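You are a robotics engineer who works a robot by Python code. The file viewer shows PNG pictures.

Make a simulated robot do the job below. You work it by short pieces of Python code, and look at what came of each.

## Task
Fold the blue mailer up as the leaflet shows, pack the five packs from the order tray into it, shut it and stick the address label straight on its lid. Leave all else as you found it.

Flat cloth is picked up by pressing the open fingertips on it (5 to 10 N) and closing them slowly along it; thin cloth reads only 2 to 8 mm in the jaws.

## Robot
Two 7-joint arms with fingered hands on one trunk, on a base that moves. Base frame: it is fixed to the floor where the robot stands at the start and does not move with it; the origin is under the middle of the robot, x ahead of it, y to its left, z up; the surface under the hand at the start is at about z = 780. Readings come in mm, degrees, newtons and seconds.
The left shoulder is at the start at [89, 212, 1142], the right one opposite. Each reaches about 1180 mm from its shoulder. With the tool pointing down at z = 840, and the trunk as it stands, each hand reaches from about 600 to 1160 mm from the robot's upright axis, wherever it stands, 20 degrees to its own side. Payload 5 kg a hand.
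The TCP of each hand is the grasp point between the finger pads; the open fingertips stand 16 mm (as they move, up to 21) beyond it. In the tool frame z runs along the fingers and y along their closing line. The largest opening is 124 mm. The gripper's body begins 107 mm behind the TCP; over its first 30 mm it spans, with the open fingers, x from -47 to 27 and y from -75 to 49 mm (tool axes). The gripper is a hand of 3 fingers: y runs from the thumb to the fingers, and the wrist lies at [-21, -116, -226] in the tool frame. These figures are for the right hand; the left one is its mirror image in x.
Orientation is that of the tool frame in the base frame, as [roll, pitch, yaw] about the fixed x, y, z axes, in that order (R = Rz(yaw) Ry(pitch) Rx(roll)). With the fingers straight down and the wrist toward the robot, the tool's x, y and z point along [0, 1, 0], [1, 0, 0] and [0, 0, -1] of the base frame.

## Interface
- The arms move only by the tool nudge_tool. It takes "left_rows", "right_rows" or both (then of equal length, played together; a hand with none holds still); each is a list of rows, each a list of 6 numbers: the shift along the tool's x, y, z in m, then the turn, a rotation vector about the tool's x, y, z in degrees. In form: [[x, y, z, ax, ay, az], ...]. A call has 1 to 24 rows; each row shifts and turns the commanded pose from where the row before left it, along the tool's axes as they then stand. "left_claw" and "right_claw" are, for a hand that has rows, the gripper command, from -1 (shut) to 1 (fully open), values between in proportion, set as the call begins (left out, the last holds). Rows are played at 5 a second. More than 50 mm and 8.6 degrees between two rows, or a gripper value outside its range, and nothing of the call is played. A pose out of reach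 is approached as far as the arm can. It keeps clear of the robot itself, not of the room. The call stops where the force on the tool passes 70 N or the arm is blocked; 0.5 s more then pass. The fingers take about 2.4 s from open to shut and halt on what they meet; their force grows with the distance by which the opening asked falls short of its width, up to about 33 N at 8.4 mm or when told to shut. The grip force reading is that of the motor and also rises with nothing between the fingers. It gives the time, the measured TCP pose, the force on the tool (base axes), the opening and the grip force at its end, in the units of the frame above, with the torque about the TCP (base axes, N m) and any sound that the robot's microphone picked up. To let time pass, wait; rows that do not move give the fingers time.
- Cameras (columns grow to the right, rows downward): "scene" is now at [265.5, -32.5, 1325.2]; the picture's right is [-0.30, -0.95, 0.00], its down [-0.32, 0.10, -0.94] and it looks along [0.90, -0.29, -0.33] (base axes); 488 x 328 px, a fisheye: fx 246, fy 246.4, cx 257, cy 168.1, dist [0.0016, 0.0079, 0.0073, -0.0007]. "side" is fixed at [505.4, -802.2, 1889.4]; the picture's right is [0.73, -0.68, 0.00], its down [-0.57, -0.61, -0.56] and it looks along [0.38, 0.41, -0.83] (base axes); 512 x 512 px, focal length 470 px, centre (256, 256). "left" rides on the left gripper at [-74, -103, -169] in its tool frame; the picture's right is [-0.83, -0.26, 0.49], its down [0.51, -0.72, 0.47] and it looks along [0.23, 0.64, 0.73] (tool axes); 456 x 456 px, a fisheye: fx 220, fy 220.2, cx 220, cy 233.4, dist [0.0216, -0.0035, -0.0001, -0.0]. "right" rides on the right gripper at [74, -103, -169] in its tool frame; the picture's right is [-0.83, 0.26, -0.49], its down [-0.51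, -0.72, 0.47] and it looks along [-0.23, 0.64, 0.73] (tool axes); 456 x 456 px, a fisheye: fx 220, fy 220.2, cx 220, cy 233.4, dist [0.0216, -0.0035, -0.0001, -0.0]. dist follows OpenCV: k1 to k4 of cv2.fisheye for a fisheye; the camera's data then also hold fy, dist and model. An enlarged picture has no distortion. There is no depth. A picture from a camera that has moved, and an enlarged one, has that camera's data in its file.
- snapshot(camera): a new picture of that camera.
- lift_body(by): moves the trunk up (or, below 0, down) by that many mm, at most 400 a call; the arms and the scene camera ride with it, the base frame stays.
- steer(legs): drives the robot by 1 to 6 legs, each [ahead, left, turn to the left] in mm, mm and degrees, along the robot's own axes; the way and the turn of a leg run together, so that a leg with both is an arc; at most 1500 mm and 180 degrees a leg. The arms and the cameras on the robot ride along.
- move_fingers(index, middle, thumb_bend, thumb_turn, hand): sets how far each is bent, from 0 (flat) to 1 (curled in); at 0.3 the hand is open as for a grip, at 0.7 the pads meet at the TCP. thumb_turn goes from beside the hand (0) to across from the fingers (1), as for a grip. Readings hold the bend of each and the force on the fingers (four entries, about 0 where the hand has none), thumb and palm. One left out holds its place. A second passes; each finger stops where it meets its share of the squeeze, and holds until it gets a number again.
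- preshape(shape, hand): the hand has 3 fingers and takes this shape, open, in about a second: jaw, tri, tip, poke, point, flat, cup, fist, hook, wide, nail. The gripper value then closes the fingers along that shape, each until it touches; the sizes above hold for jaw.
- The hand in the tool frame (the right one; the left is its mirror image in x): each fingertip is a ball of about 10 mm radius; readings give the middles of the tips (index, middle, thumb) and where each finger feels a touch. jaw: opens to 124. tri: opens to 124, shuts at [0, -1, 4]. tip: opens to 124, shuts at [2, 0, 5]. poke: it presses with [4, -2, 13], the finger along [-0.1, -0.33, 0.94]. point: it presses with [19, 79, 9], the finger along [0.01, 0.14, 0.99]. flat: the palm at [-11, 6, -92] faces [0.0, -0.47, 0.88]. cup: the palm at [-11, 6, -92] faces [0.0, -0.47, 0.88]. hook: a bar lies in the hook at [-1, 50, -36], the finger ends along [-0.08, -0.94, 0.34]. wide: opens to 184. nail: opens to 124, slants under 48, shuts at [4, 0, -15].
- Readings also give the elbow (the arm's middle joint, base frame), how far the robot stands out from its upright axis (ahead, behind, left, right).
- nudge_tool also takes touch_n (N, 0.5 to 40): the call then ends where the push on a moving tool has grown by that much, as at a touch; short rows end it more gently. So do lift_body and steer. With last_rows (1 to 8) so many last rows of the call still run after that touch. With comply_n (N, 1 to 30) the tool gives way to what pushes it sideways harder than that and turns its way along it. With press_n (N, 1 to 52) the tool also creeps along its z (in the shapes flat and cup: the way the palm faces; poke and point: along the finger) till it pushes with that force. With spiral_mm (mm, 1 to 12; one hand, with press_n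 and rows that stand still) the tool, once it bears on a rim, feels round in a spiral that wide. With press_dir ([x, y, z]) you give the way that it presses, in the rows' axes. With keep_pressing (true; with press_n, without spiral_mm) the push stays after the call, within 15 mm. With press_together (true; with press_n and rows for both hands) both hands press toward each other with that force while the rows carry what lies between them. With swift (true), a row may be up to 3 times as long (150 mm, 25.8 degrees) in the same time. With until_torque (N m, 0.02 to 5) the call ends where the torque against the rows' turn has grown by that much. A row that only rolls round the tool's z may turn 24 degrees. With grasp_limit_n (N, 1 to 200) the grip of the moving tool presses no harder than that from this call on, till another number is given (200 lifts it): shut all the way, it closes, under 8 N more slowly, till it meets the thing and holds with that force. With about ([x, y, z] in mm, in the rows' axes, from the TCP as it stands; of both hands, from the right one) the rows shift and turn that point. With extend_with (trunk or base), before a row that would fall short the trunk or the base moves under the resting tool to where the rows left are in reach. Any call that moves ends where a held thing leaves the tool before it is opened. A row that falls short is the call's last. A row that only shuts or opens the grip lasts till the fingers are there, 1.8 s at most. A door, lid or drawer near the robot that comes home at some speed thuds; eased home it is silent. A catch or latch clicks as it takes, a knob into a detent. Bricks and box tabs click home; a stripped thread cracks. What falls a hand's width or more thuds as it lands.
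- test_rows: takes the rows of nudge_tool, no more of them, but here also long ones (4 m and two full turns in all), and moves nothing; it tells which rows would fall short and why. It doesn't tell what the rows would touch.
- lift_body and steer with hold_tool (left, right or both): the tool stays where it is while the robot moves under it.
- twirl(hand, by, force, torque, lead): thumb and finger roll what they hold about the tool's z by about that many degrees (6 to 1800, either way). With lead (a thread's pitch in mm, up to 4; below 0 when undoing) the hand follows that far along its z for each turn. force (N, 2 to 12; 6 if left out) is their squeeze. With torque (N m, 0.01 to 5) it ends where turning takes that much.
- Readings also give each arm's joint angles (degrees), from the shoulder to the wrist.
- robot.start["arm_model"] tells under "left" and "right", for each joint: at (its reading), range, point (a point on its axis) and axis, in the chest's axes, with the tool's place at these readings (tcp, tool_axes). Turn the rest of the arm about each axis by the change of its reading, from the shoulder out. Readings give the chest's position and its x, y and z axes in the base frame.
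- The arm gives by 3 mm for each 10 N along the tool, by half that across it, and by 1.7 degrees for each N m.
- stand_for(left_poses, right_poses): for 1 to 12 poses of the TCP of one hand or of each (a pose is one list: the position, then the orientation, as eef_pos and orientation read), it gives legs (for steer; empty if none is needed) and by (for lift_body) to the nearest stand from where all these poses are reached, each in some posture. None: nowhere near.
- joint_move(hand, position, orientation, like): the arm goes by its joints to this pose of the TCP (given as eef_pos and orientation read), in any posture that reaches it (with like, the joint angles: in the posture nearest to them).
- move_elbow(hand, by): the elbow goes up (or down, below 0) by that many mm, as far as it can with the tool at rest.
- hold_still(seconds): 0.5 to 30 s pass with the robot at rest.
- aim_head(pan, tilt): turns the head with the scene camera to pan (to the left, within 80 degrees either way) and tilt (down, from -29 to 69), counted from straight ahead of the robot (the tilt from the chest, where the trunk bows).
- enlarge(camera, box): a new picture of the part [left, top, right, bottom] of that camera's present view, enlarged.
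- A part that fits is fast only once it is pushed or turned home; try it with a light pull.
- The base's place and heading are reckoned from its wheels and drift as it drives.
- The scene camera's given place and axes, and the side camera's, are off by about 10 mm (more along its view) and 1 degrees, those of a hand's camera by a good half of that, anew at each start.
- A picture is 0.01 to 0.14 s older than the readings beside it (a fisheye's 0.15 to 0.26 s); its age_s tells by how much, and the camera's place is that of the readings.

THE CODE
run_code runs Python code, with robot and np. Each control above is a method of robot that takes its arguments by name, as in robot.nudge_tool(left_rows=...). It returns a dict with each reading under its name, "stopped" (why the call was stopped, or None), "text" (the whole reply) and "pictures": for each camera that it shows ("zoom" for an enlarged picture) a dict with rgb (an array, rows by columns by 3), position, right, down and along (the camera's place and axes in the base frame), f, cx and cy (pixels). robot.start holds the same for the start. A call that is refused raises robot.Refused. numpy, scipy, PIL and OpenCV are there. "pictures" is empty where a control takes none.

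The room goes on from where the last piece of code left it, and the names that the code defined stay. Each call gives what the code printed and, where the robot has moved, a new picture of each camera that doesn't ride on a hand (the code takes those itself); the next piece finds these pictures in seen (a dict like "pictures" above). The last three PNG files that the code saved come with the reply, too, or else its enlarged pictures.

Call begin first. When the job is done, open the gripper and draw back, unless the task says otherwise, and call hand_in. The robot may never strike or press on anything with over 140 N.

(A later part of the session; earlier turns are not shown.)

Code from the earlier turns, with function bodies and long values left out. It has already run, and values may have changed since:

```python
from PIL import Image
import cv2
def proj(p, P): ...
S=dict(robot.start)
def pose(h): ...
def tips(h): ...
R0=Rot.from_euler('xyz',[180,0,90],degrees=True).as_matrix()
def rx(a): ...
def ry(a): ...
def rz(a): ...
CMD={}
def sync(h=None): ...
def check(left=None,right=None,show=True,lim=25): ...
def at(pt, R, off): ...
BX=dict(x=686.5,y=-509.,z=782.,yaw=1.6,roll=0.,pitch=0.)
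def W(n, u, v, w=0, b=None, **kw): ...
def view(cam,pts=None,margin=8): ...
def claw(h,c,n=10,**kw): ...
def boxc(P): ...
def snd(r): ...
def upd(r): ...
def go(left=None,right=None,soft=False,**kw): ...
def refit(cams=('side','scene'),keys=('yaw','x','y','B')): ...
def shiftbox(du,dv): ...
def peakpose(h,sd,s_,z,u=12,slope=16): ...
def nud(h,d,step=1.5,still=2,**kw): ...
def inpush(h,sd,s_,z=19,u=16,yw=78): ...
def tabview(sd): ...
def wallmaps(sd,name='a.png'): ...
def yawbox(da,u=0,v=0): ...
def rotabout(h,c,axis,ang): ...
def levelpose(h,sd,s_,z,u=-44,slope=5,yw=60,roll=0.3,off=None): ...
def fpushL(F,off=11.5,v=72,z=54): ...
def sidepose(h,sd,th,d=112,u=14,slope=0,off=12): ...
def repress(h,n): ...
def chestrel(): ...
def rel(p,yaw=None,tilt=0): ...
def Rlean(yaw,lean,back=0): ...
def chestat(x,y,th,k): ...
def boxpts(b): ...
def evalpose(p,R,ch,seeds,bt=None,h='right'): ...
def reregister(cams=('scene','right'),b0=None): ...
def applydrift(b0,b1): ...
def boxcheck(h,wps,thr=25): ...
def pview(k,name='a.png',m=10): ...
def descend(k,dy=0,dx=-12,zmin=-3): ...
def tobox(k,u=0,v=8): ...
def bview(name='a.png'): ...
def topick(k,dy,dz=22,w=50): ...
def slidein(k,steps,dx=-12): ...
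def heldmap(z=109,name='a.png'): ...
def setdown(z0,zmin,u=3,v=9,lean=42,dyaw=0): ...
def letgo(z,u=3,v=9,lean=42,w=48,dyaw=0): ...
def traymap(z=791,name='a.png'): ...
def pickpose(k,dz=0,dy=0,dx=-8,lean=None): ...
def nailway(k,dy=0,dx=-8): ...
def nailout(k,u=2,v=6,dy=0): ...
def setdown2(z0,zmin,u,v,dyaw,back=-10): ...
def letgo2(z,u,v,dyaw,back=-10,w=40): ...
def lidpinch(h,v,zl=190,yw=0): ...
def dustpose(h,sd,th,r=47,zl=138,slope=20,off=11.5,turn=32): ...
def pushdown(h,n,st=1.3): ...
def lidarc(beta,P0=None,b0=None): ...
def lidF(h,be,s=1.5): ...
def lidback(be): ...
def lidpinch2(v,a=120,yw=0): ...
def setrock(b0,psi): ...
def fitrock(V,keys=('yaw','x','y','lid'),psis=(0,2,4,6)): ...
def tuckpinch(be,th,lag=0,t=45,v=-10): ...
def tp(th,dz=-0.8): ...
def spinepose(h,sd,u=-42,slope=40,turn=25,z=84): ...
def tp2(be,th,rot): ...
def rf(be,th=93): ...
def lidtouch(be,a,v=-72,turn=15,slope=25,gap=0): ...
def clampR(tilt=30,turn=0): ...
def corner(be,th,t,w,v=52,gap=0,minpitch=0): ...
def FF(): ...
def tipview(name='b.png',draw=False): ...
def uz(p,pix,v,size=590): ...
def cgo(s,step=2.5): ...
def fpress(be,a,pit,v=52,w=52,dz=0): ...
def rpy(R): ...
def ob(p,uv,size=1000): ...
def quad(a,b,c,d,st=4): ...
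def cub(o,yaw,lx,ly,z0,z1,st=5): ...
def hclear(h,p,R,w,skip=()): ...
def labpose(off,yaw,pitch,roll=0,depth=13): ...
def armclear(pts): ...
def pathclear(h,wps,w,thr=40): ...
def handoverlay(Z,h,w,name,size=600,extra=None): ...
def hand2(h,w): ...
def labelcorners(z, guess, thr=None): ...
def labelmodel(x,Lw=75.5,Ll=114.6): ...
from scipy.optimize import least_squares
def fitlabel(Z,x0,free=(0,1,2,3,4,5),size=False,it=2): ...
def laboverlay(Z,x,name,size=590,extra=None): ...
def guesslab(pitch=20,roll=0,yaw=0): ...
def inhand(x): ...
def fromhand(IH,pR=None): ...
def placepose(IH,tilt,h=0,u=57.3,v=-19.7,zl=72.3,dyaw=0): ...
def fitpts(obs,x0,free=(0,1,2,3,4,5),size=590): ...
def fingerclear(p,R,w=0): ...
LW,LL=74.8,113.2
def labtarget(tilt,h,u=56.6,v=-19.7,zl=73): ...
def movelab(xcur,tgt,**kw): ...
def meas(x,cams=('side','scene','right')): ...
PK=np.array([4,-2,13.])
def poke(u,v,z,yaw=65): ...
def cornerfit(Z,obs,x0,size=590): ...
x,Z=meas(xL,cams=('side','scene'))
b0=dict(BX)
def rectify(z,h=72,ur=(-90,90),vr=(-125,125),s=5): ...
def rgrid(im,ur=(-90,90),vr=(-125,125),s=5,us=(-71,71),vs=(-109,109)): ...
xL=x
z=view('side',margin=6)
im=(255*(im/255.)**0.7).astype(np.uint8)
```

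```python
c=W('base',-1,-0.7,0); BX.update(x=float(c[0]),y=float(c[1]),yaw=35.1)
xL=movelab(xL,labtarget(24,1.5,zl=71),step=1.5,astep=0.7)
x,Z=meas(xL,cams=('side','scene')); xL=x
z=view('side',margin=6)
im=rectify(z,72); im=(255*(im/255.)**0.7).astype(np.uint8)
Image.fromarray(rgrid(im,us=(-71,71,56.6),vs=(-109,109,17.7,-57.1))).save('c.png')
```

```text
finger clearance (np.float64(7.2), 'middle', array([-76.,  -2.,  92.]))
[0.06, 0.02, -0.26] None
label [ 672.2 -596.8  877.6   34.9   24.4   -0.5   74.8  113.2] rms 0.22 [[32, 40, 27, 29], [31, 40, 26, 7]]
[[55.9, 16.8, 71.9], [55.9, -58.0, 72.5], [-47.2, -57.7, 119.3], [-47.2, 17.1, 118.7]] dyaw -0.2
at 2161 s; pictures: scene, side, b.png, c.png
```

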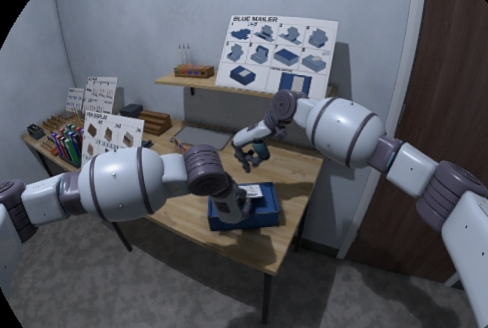

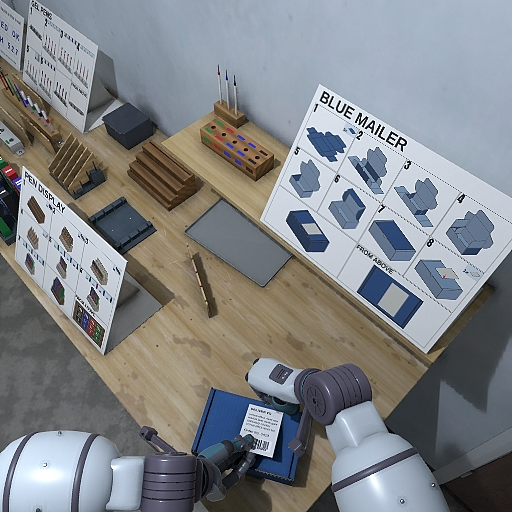

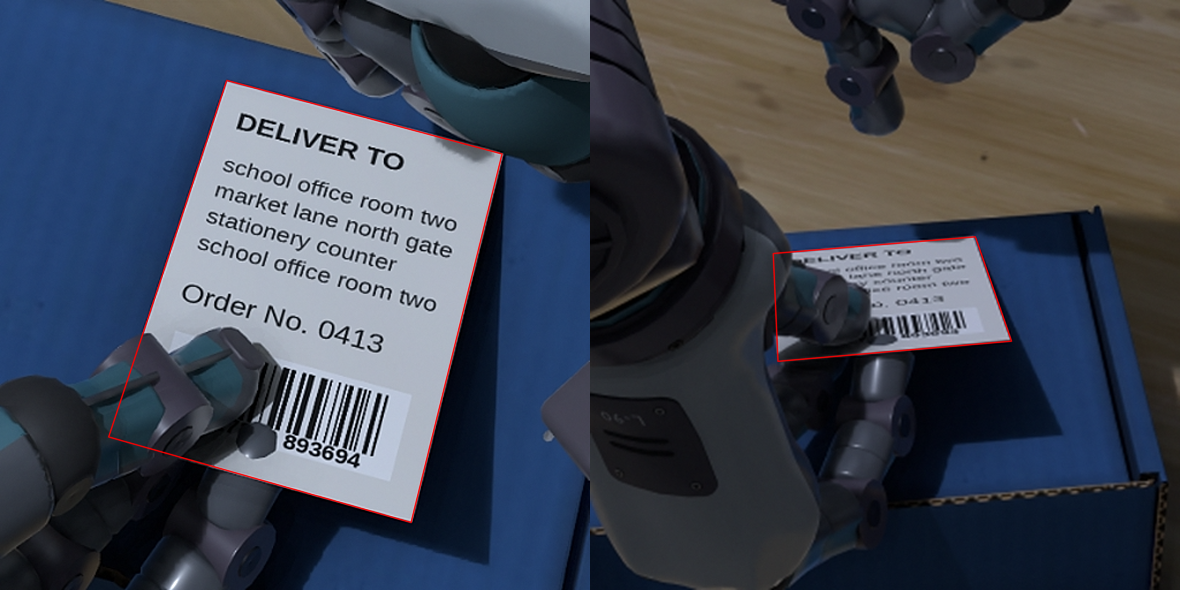

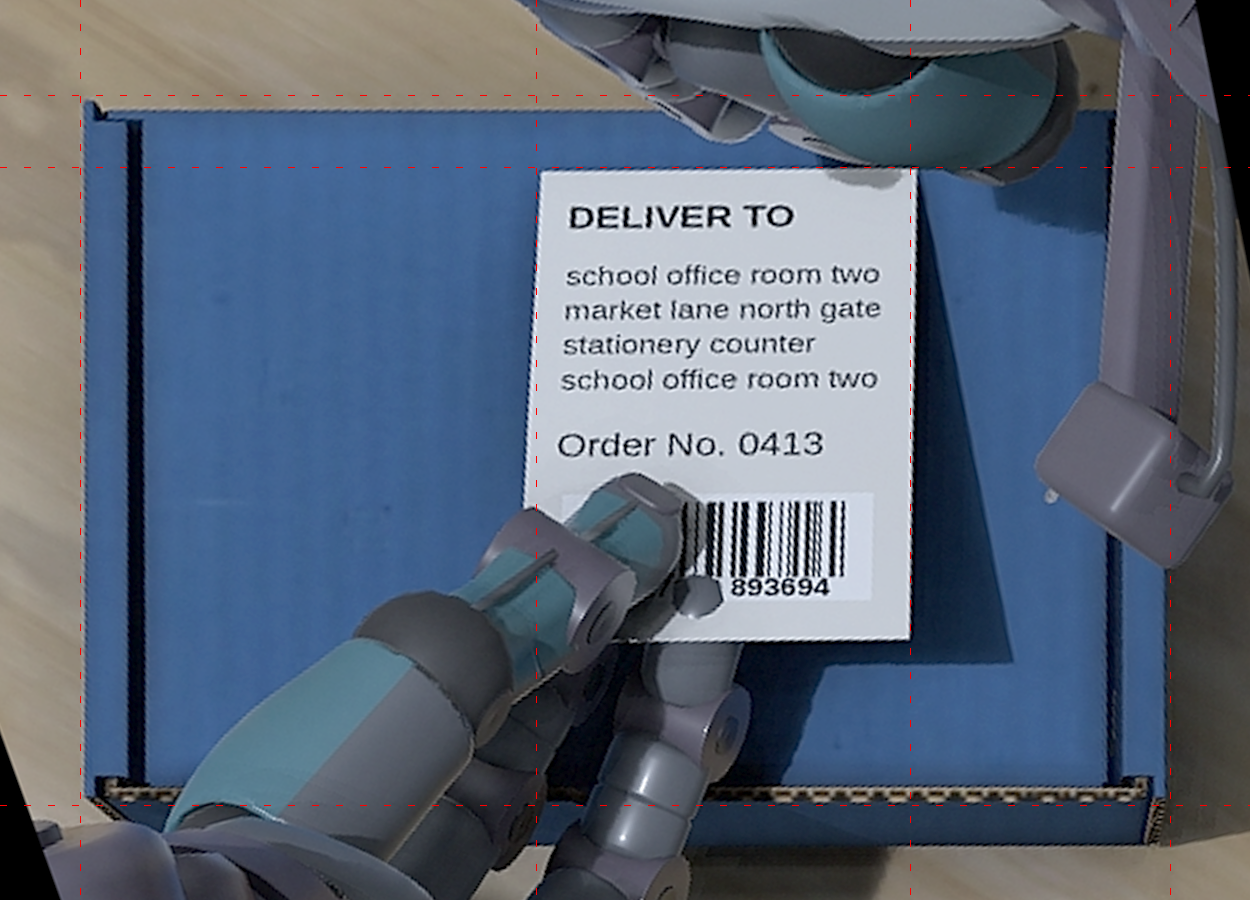

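```python
go(left=(CMD['left'][0]+[0,0,-1],None),step=1,quiet=True)
go(right=poke(52,-17,100),step=10,quiet=True)
go(right=poke(52,-17,80),step=4,quiet=True,still=3); print(S['right_mean force'],boxc(tips('right'))[0])
r=upd(robot.nudge_tool(right_rows=[[0]*6]*12,press_n=4,press_dir=[0,0,1],keep_pressing=True)); print(r['text'][:1500])
print(boxc(tips('right'))[0],S['right_mean force'],S['left_mean force'])
x,Z=meas(xL,cams=('side','scene'))
```

```text
[0.04, 0.0, 0.02] [ 52.9 -11.7  92.7]
clock: 2167.0
left_eef_pos: [628.4, -599.5, 894.6]
left_orientation: [-117.0, -13.0, -78.7]
left_contact_force: [-0.8, 0.3, -0.9]
left_mean force: [-0.28, -0.02, 0.13]
left_torque: [0.06, 0.05, -0.02]
left_width: 0.2
left_grip_force: 15.2
left_shape: jaw
left_bend: [0.71, 0.7, 0.7, 1.0]
left_finger forces: [7.7, 5.3, 0.0, 0.0, 12.9, 0.1]
left_fingertips: [[-8.8, 6.2, 4.8], [15.5, 8.0, 4.0], [0.1, -8.1, 3.1]]
left_touch: [[-7.6, -0.1, 4.4], [15.9, 0.8, 3.8], [-1.1, -0.4, 4.4]]
left_joint angles: [95.4, 46.1, -84.8, 111.8, -121.1, 61.2, 59.2]
left_elbow: [124.3, -343.4, 1139.2]
right_eef_pos: [713.6, -561.7, 871.2]
right_orientation: [179.7, 0.2, -170.3]
right_contact_force: [2.4, -0.2, 4.1]
right_mean force: [0.87, 0.18, 2.82]
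right_still pressing with: 4
right_torque: [0.01, 0.02, 0.03]
right_width: 0.0
right_grip_force: 0.1
right_shape: poke
right_bend: [0.7, 0.93, 1.0, 1.0]
right_finger forces: [3.8, 0.1, 0.0, 0.0, 0.0, 0.1]
right_fingertips: [[3.4, 3.9, 4.6], [-13.4, -3.7, -57.2], [8.1, -4.3, -50.0]]
right_touch: [[7.7, 8.0, 16.0], -, -]
right_joint angles: [96.1, 18.6, -76.0, 67.1, 90.0, -57.3, -34.4]
right_elbow: [581.1, -1081.8, 1114.7]
right joints allow a turn about the tool's z of: [130.0, -60.0]
trunk travel left (down, up): [-451.0, 113.0]
robot x, y, heading: [-22.7, -999.3, 25.0]
stands out: [903.0, 260.0, 611.0, 423.0]
chest position: [24.2, -975.0, 1266.8]
chest axes: [[0.8175, 0.3815, -0.4314], [-0.4228, 0.9062, 0.0002], [0.3911, 0.1823, 0.9021]]
head pan, til
[ 57.  -10.5  84.6] [0.87, 0.18, 2.82] [-0.28, -0.02, 0.13]
label [ 671.3 -596.4  876.    35.1   25.6    2.1   74.8  113.2] rms 0.74 [[8, 35, 27, 30], [15, 38, 27, 7]]
[[55.5, 17.7, 70.8], [54.2, -57.0, 68.3], [-47.9, -57.0, 117.2], [-46.6, 17.8, 119.6]] dyaw -0.0
at 2167 s; pictures: scene, side, b.png
```

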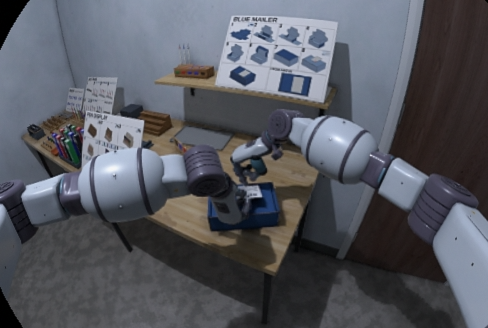

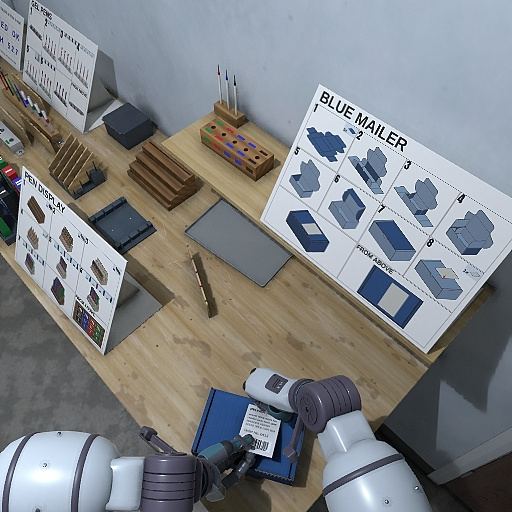

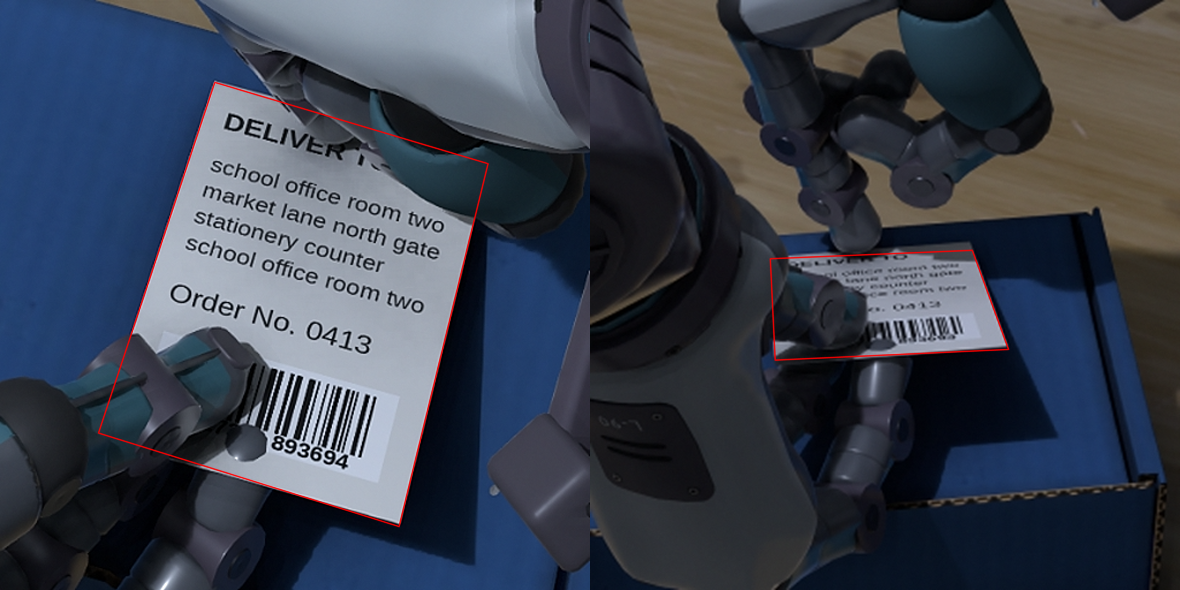

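```python
print('cmd',boxc(CMD['right'][0]),'meas',boxc(pose('right')[0]),PK)
```

```text
cmd [ 56.5 -16.9  93. ] meas [ 58.4 -15.5  89.2] [ 4. -2. 13.]
at 2167 s; pictures: none, as the robot has not moved
```

```python
sync('right')
go(right=(CMD['right'][0]+[0,0,10],None),step=4,quiet=True,still=4); print(boxc(tips('right'))[0],S['right_mean force'])
sync('right')
d=W('base',44,-17,0)-tips('right')[0]; d[2]=0
go(right=(CMD['right'][0]+d,None),step=4,quiet=True,still=5); print(boxc(tips('right'))[0],S['right_mean force'])
for i in range(8):
    go(right=(CMD['right'][0]+[0,0,-1.3],None),step=2,still=3,quiet=True); F=np.array(S['right_mean force'])@rz(BX['yaw'])
    print(boxc(tips('right'))[0].round(1),F.round(1),S['right_touch'],S['left_mean force'])
    if F[2]>1.0: break
x,Z=meas(xL,cams=('side','scene'))
```

```text
[ 53.9 -11.6  91.9] [-0.16, 0.16, 0.2]
[ 45.8 -17.   93. ] [0.19, 0.07, 0.1]
[ 46.1 -15.8  91. ] [-0.5  0.   0.1] None [-0.29, 0.14, 0.25]
[ 44.5 -15.8  89.5] [0.3 0.1 0.3] [[8.2, 5.9, 15.1], None, None] [0.03, 0.14, -0.09]
[ 46.6 -13.8  88.7] [0.8 0.2 2.9] [[8.9, 6.4, 15.6], None, None] [-0.18, -0.16, 0.23]
label [ 671.2 -596.5  876.7   34.2   24.7    0.7   74.8  113.2] rms 0.21 [[0, 32, 27, 29], [12, 36, 27, 8]]
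[[55.9, 16.9, 71.4], [54.4, -57.8, 70.7], [-48.5, -56.2, 118.0], [-46.9, 18.6, 118.7]] dyaw -0.9
at 2173 s; pictures: scene, side, b.png
```

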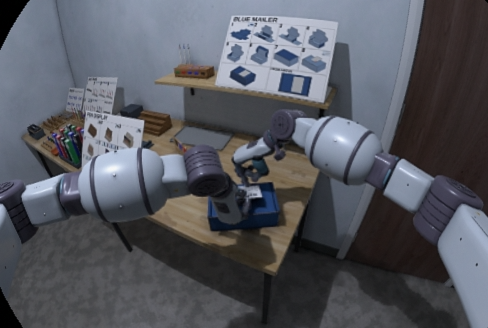

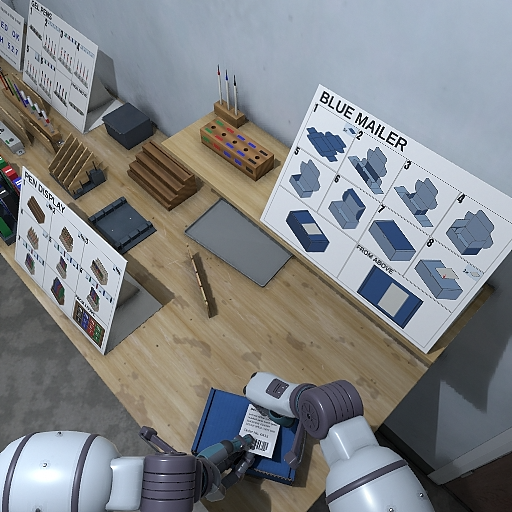

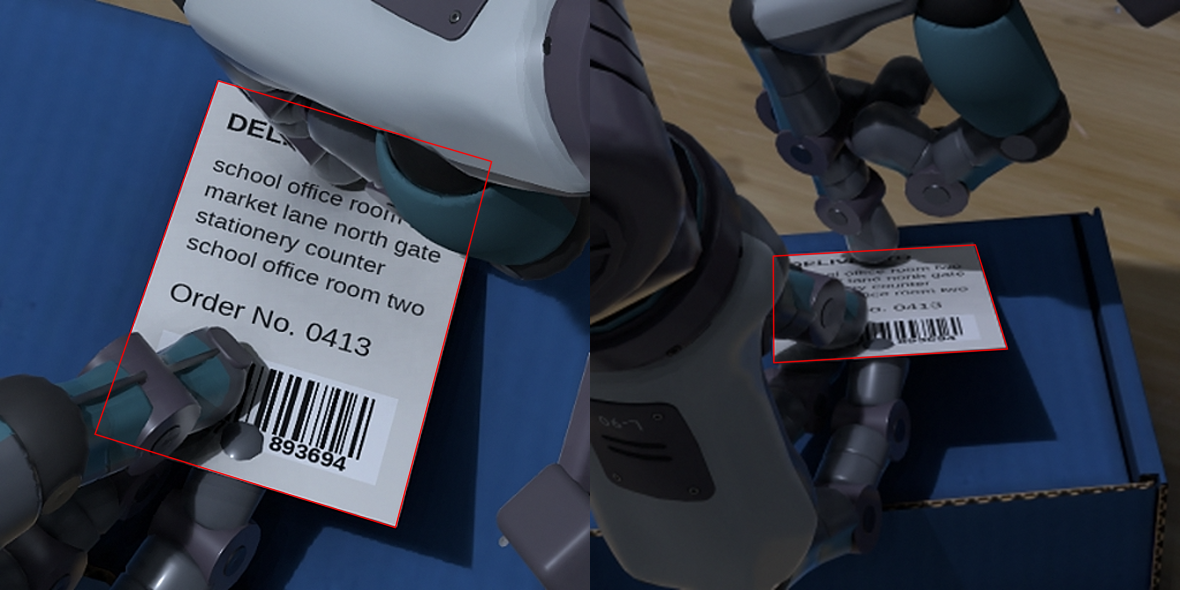

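```python
xL=x
def turnleft(deg,piv):
    p,R=CMD['left']; D=rz(deg); return go(left=(piv+D@(p-piv),D@R),step=1,astep=0.5,still=3,quiet=True)
turnleft(0.9,W('base',45,-15,75))
r=upd(robot.nudge_tool(right_rows=[[0]*6]*8,press_n=4,press_dir=[0,0,1],keep_pressing=True))
print(boxc(tips('right'))[0],np.array(S['right_mean force'])@rz(BX['yaw']),S['left_mean force'],S.get('right_still pressing with'))
claw('left',-1,6,grasp_limit_n=4)
print(boxc(tips('right'))[0],np.array(S['right_mean force'])@rz(BX['yaw']),S['left_mean force'],S.get('right_still pressing with'),S['left_bend'])
x,Z=meas(xL,cams=('side','scene'))
```

```text
[ 44.6 -17.8  89.9] [ 1.  -0.4  3.9] [-1.62, -1.13, 0.4] 4
left claw -1 w 0.2 grip 4.2 [[-7.8, 6.9, 5.1], [15.9, 8.5, 4.1], [-0.3, -9.4, 3.9]] [2.7, 1.9, 0.1, 0.1, 3.9, 0.0] None
[ 44.7 -17.8  89.9] [ 1.1 -0.4  4.6] [-1.98, -1.11, 0.33] 4 [0.7, 0.7, 0.7, 1.0]
label [ 671.8 -596.9  875.9   35.2   24.2    1.3   74.8  113.2] rms 0.29 [[0, 30, 27, 29], [12, 36, 27, 6]]
[[55.8, 17.2, 71.5], [55.3, -57.6, 70.0], [-48.0, -57.8, 116.3], [-47.4, 16.9, 117.8]] dyaw 0.1
at 2179 s; pictures: scene, side, b.png
```

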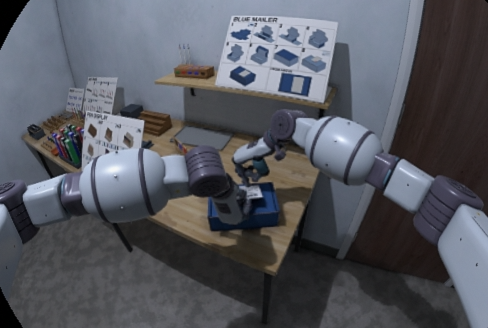

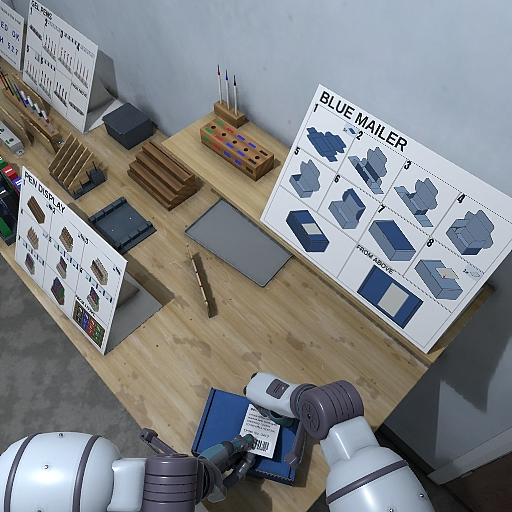

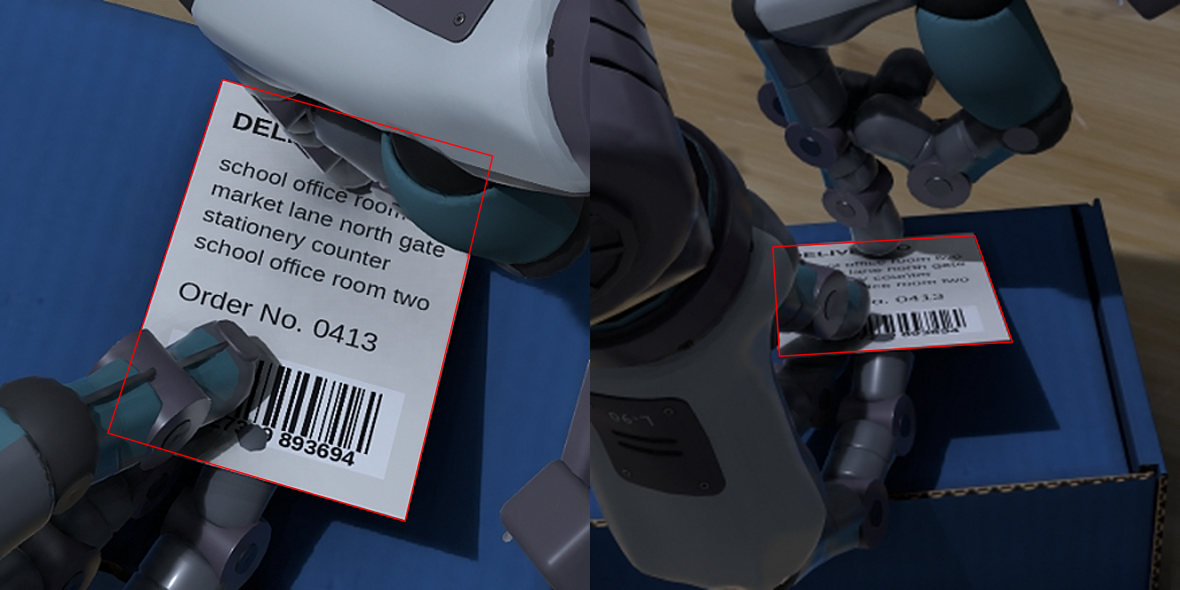

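```python
r=upd(robot.move_fingers(hand='left',thumb_bend=0.62))
print(r['stopped'],S['left_bend'],S['left_fingertips'],S['left_finger forces'])
print(boxc(tips('right'))[0],np.array(S['right_contact_force'])@rz(BX['yaw']),S['left_contact_force'],S.get('right_still pressing with'))
x,Z=meas(xL,cams=('side','scene'))
print(boxc(tips('left')).round(1))
```

```text
None [0.68, 0.7, 0.68, 1.0] [[-8.4, 8.4, 6.2], [14.9, 9.8, 5.6], [-2.1, -13.6, 3.9]] [0.6, 0.2, 0.0, 0.0, 0.0, 0.0]
[ 44.8 -17.5  89.8] [1.  0.3 3.9] [0.6, 0.5, -1.7] 4
label [ 671.5 -597.1  876.5   35.3   24.4    1.3   74.8  113.2] rms 0.28 [[0, 30, 28, 27], [11, 38, 28, 10]]
[[55.3, 17.2, 71.8], [54.9, -57.6, 70.3], [-48.2, -57.9, 117.2], [-47.7, 16.9, 118.7]] dyaw 0.2
[[-28.5   5.6 100.4]
 [-38.6 -15.1 104.6]
 [-21.8   1.1 121.9]]
at 2180 s; pictures: scene, side, b.png
```

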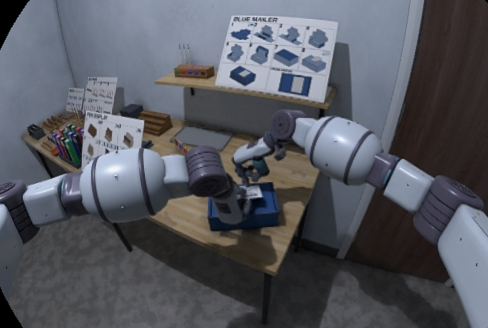

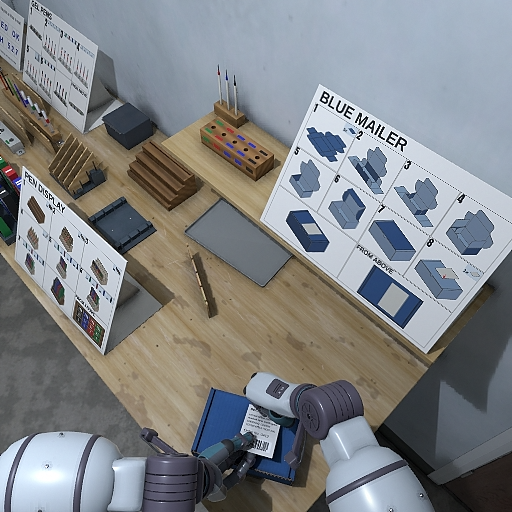

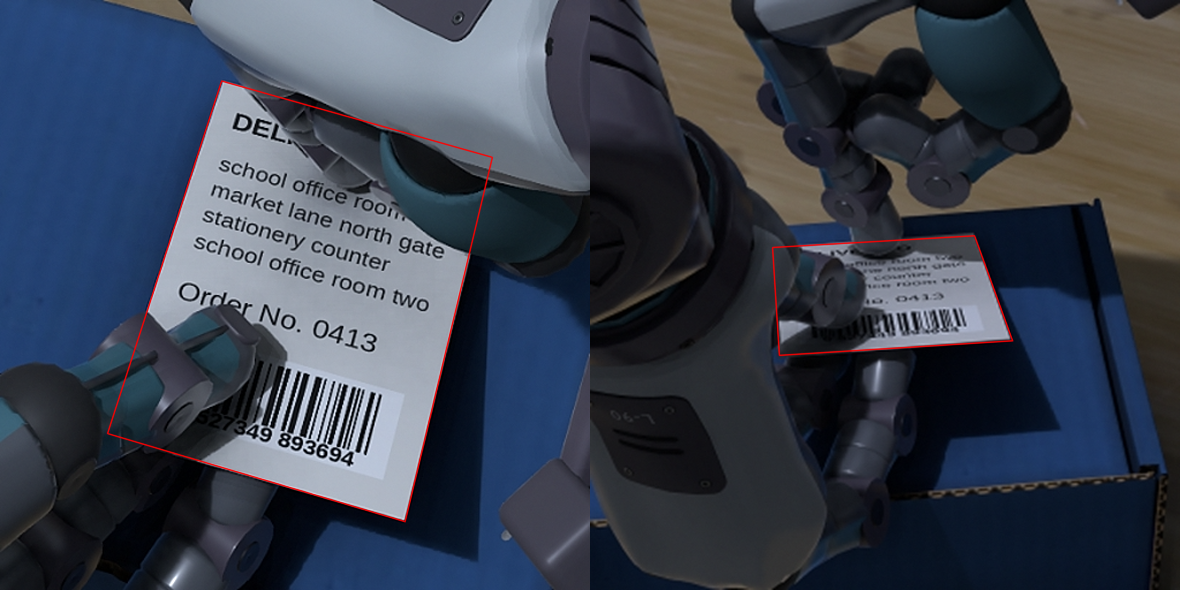

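```python
xL=x
p0,R0L=CMD['left']; print(boxc(p0),boxc(pose('left')[0]))
U=rz(BX['yaw'])@[1,0,0]
for du in range(0,-64,-6):
    for dz in np.arange(0,-30,-0.5):
        c=fingerclear(p0+U*du+[0,0,dz],R0L)
        if c[0]<3: break
    print(du,dz,c)
```

```text
[-31.5   0.7 112.3] [-32.4   0.8 112.3]
0 -3.5 (np.float64(2.9), 'middle', array([-76.,  -3.,  88.]))
-6 -6.0 (np.float64(2.7), 'middle', array([-66.,  -9.,  88.]))
-12 -6.0 (np.float64(2.7), 'middle', array([-72.,  -9.,  88.]))
-18 -7.5 (np.float64(2.7), 'middle', array([-78.,  -9.,  87.]))
-24 -11.5 (np.float64(2.7), 'index', array([-74.,  15.,  88.]))
-30 -13.0 (np.float64(2.9), 'indextip', array([-59.,   7.,  86.]))
-36 -13.0 (np.float64(2.9), 'indextip', array([-65.,   7.,  86.]))
-42 -13.0 (np.float64(2.9), 'indextip', array([-71.,   7.,  86.]))
-48 -14.5 (np.float64(2.7), 'indextip', array([-77.,   7.,  85.]))
-54 -19.5 (np.float64(2.9), 'indextip', array([-83.,   7.,  80.]))
-60 -29.5 (np.float64(6.8), 'indextip', array([-89.,   7.,  70.]))
at 2180 s; pictures: none, as the robot has not moved
```

```python
def lret(pts):
    r=go(left=[(p0+U*du+[0,0,dz],R0L) for du,dz in pts],step=2,quiet=True,still=3,soft=True)
    print(r['stopped'],'L',(np.array(S['left_mean force'])@rz(BX['yaw'])).round(1),S['left_finger forces'],'R',boxc(tips('right'))[0].round(1),(np.array(S['right_mean force'])@rz(BX['yaw'])).round(1),S.get('right_still pressing with'),S.get('sound'))
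    return r
def labguess(tilt):
    t=labtarget(tilt,0,u=55.3,v=-20.2,zl=71); return np.r_[t[0],BX['yaw'],tilt,0,LW,LL]
r=lret([(-6,-3.5),(-12,-5.5)])
x,Z=meas(labguess(21),cams=('side','scene'))
if abs(x[3]-BX['yaw'])<1:
    r=lret([(-18,-7),(-24,-10.5)])
    x,Z=meas(labguess(17),cams=('side','scene'))
```

```text
None L [-0.2 -0.  -0.3] [0.3, 0.1, 0.0, 0.0, 0.1, 0.0] R [ 42.4 -18.5  88.1] [ 0.4 -0.5  2.8] 4 None
label [ 669.2 -605.   872.1   37.1   22.1    0.7   74.8  113.2] rms 0.69 [[0, 31, 29, 28], [11, 33, 29, 13]]
[[48.5, 13.8, 69.3], [50.7, -61.0, 68.4], [-54.1, -64.6, 110.9], [-56.4, 10.1, 111.8]] dyaw 2.0
at 2183 s; pictures: scene, side, b.png
```

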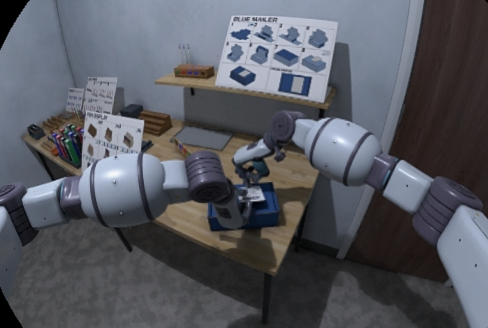

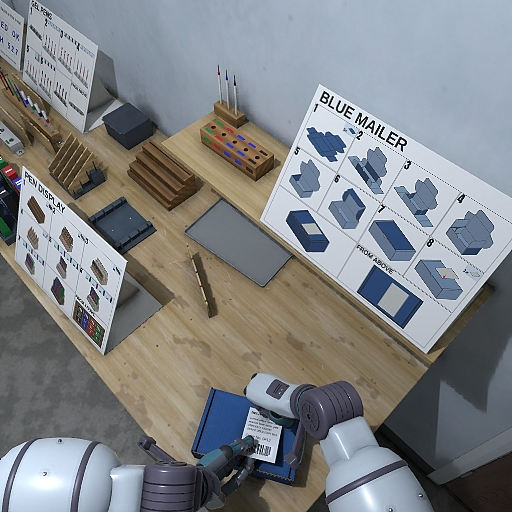

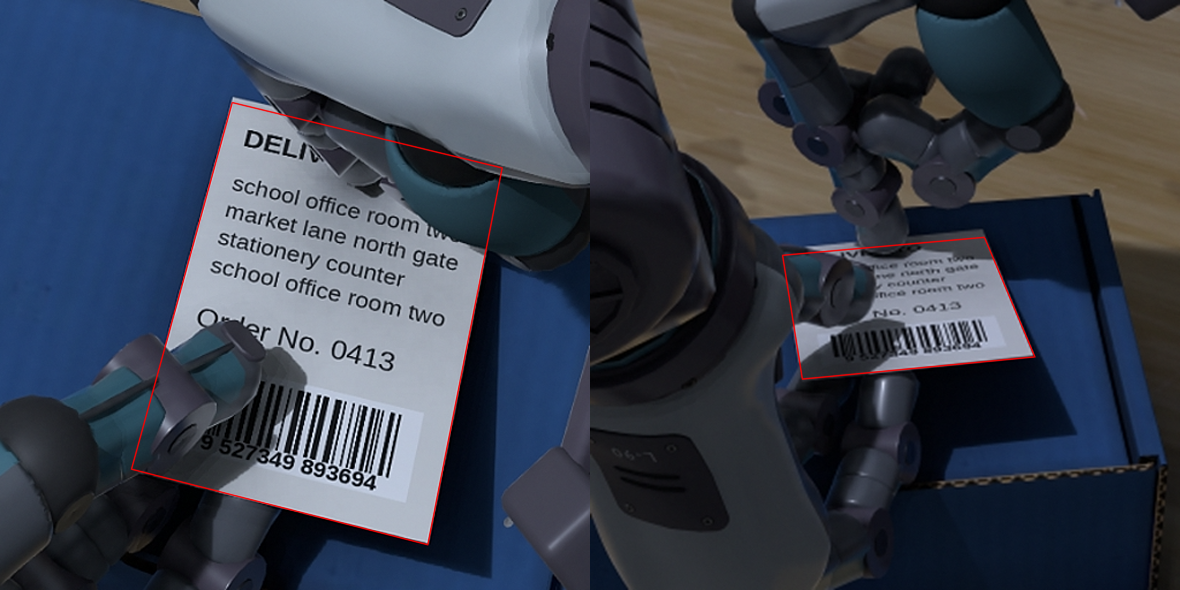

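```python
x2=cornerfit(Z,[{0:(232,97),2:(430,544),3:(132,468)},{1:(393,229),2:(445,357),3:(212,379)}],x)
print(x2,boxc(labelmodel(x2,LW,LL)).round(1),x2[3]-BX['yaw'])
z=view('side',margin=6)
im=rectify(z,72); im=(255*(im/255.)**0.7).astype(np.uint8)
Image.fromarray(rgrid(im,us=(-71,71,56.6),vs=(-109,109,17.7,-57.1))).save('c.png')
zr=view('right',np.vstack([labelmodel(x2),tips('right')[:1]]),margin=12); zl=view('left',np.vstack([labelmodel(x2)]),margin=12)
ims=[cv2.resize((255*(q['rgb']/255.)**0.7).astype(np.uint8),(700,700),interpolation=cv2.INTER_CUBIC) for q in (zr,zl)]
Image.fromarray(np.hstack(ims)).save('b.png')
print(S['right_touch'],S['right_fingertips'],S['left_touch'],S['left_fingertips'])
```

```text
[ 0.2 -1.1 -1.3 -0.4  0.2  1.1  0.2  1.   0.1 -0.8  0.9 -0. ]
[ 669.8 -604.7  873.1   37.3   20.7    0.8   74.8  113.2] [[ 49.5  13.9  71.6]
 [ 52.  -60.9  70.6]
 [-53.8 -64.9 110.6]
 [-56.3   9.8 111.6]] 2.180319483558229
[[7.6, 4.8, 14.0], None, None] [[5.8, -0.9, 2.9], [-13.4, -3.7, -57.2], [7.3, -5.2, -48.7]] None [[-8.4, 8.4, 6.2], [14.9, 9.8, 5.6], [0.9, -23.3, 4.7]]
at 2183 s; pictures: c.png, b.png
```

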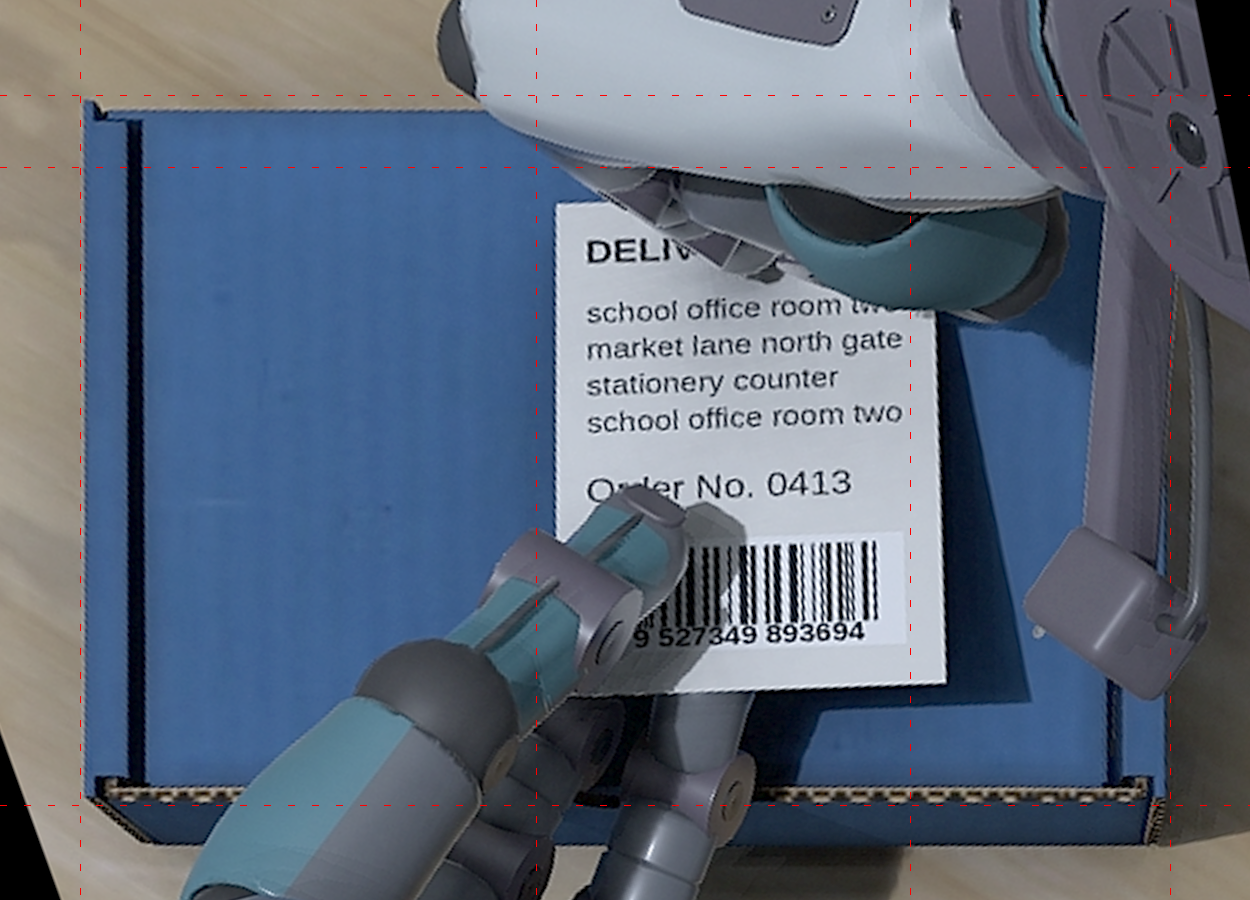

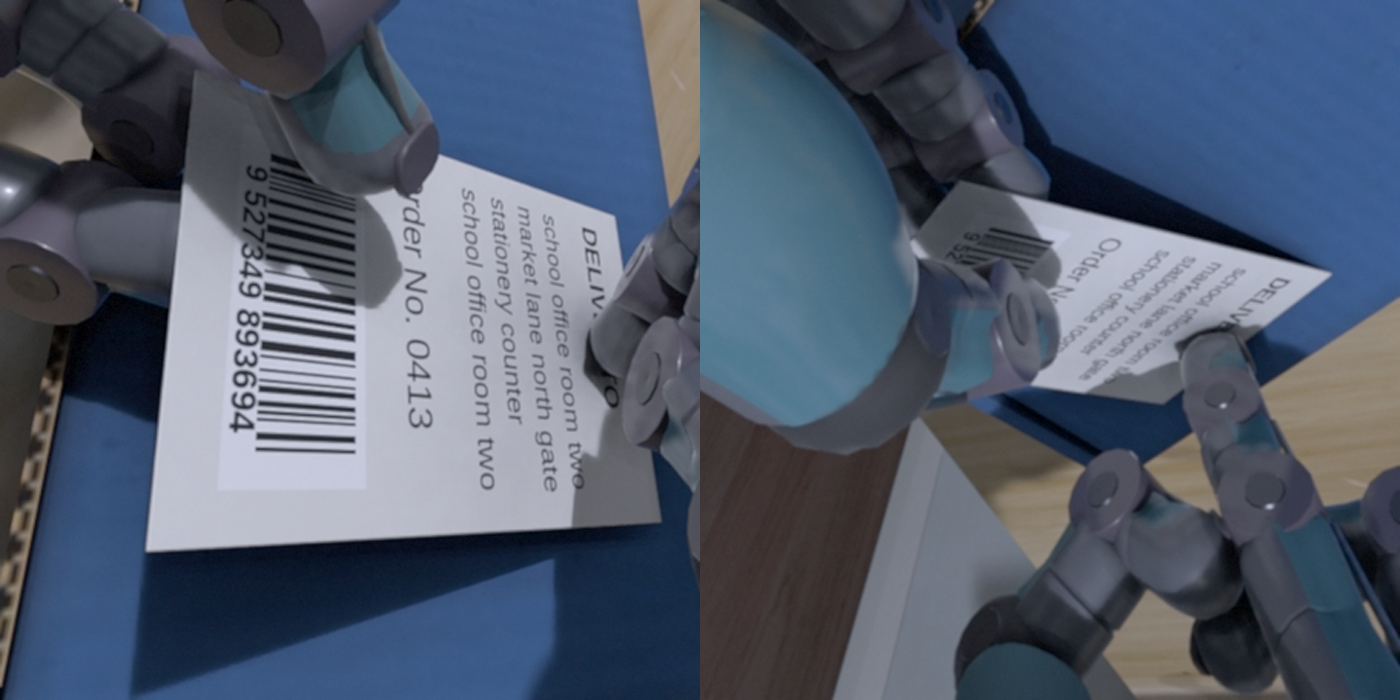

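```python
def labx(q):
    u,v,dy,tl=q; RL=rz(BX['yaw']+dy)@ry(tl); c=W('base',u,v,71.3)-RL@[LL/2,0,0]; return np.r_[c,BX['yaw']+dy,tl,0,LW,LL]
def meas2(q,cams=('side','scene'),it=4):
    q=np.array(q,float); Z=[view(c,labelmodel(labx(q)),margin=9) for c in cams]
    for _ in range(it):
        E=[labelcorners(z,labelmodel(labx(q),LW,LL)) for z in Z]
        def f(y):
            M=labelmodel(labx(y),LW,LL); out=[]
            for z,ls in zip(Z,E):
                uv=proj(z,M); sc=np.linalg.norm(M.mean(0)-z['position'])/z['f']
                for i,P in enumerate(ls):
                    if P is None or (i==0 and q[3]>5): continue
                    a,b=uv[i],uv[(i+1)%4]; d=(b-a)/np.linalg.norm(b-a); out.append(((P-a)@[-d[1],d[0]])*sc*(1 if z['cam']=='side' else 0.6))
            return np.concatenate(out)
        r=least_squares(f,q,loss='soft_l1',f_scale=0.5); q=r.x
    print('far edge u,v, dyaw, tilt',q.round(1),'rms',np.sqrt(np.mean(r.fun**2)).round(2)); laboverlay(Z,labx(q),'b.png'); return q,Z
def rmove(du,dv,n=3,still=4):
    sync('right'); d=rz(BX['yaw'])@[du,dv,0]
    r=go(right=(CMD['right'][0]+d,None),step=1.2,still=still,quiet=True,press_n=n,press_dir=[0,0,1],keep_pressing=True)
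    print('R',boxc(tips('right'))[0].round(1),S['right_fingertips'][0],(np.array(S['right_mean force'])@rz(BX['yaw'])).round(1),S.get('right_still pressing with'),'L',S['left_finger forces'])
q,Z=meas2([50.7,-23.5,2.2,20.7])
rmove(5.5,3.5)
q,Z=meas2(q+[4,2.5,0,-1])
```

```text
far edge u,v, dyaw, tilt [ 50.7 -23.6   2.   20.6] rms 0.15
R [ 50.4 -13.8  82.5] [4.7, 1.2, 4.2] [ 0.2 -0.2  1.6] 3 L [0.1, 0.0, 0.0, 0.0, 0.1, 0.0]
far edge u,v, dyaw, tilt [ 47.8 -24.8   1.2  21.7] rms 0.17
at 2185 s; pictures: scene, side, b.png
```

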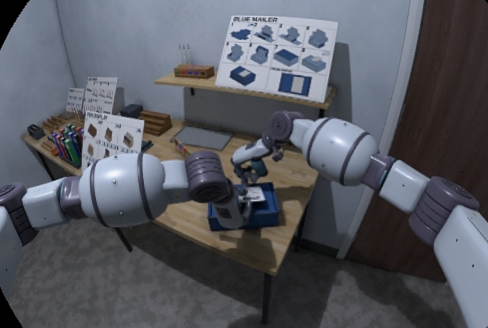

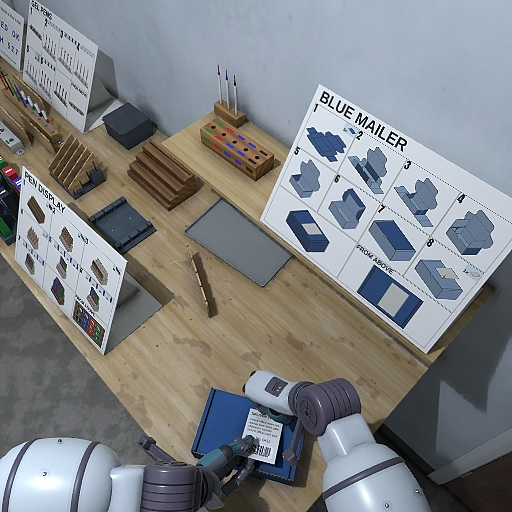

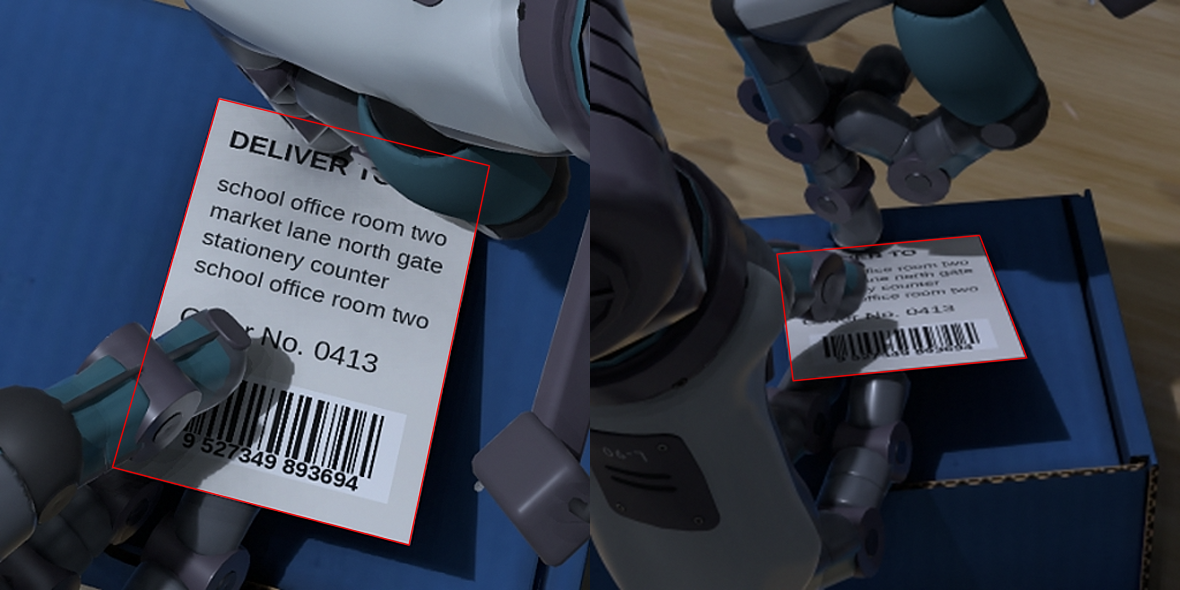

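```python
sync('right')
go(right=(CMD['right'][0]+[0,0,12],None),step=3,quiet=True,still=2)
go(right=(CMD['right'][0]+[0,0,50],None),step=10,quiet=True,still=2)
q,Z=meas2(q)
PT=np.array([19,79,9.])
def point(u,v,z,yaw=70,al=12):
    R=rz(BX['yaw']+yaw)@ry(-al)@R0; return at(W('base',u,v,z),R,PT)
p,R=point(38,-22,90); print(boxc(p),R.T@[0,0,-1],(R@[0.01,0.14,0.99])@rz(BX['yaw']))
```

```text
far edge u,v, dyaw, tilt [ 48.4 -25.1  -0.2  21. ] rms 0.2
[  28.8 -102.9   82.4] [-0.  -0.2  1. ] [ 0.1  0.3 -0.9]
at 2188 s; pictures: scene, side, b.png
```

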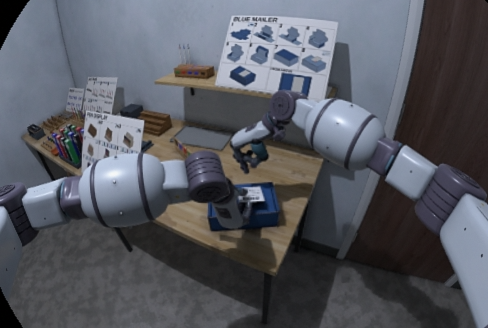

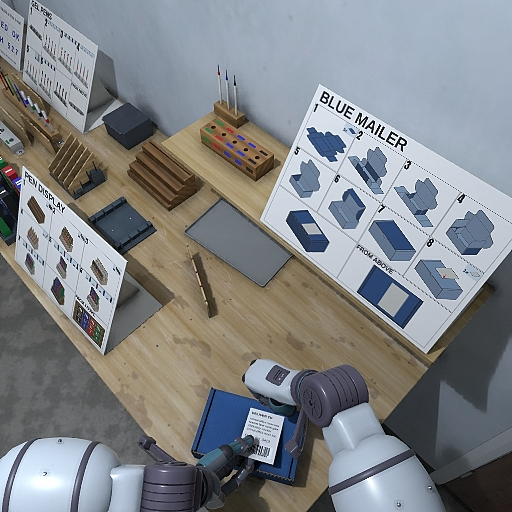

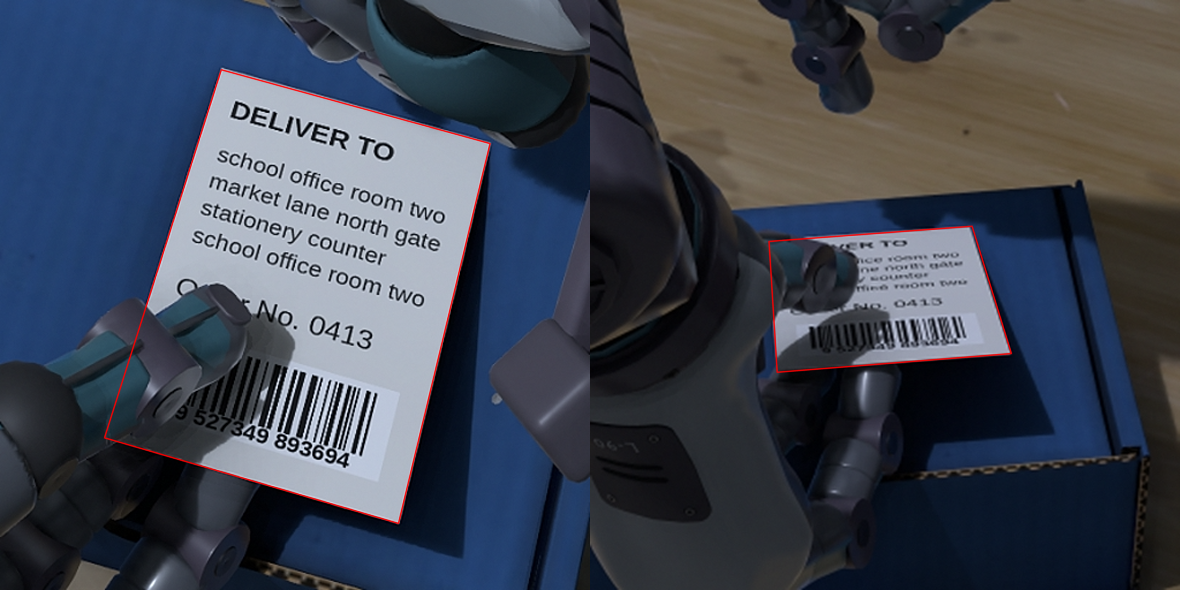

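```python
sync('right')
for yw in (70,85,55):
    print(yw); check(right=[point(42,-20,150,yw),point(42,-20,72,yw)])
print(S['right_joint angles'])
```

```text
70
check: every row is in reach {('right', 'shelf'): (71, 'wrist'), ('both', 'hands'): (61, 'thumb', 'index')} {'right': (array([ 86.,  28., -65.,  70., 101., -57., -55.]), 0, array([  566., -1169.,  1058.]))}
85
check: every row is in reach {('right', 'shelf'): (12, 'wrist'), ('both', 'hands'): (67, 'thumb', 'index')} {'right': (array([ 90.,  19., -63.,  53., 108., -72., -76.]), 0, array([  569., -1096.,  1073.]))}
55
check: every row is in reach {('both', 'hands'): (55, 'thumb', 'index')} {'right': (array([ 86.,  34., -70.,  83.,  87., -44., -29.]), 0, array([  565., -1219.,  1063.]))}
[98.6, 19.8, -73.6, 70.5, 89.5, -61.4, -31.1]
at 2188 s; pictures: scene, side
```

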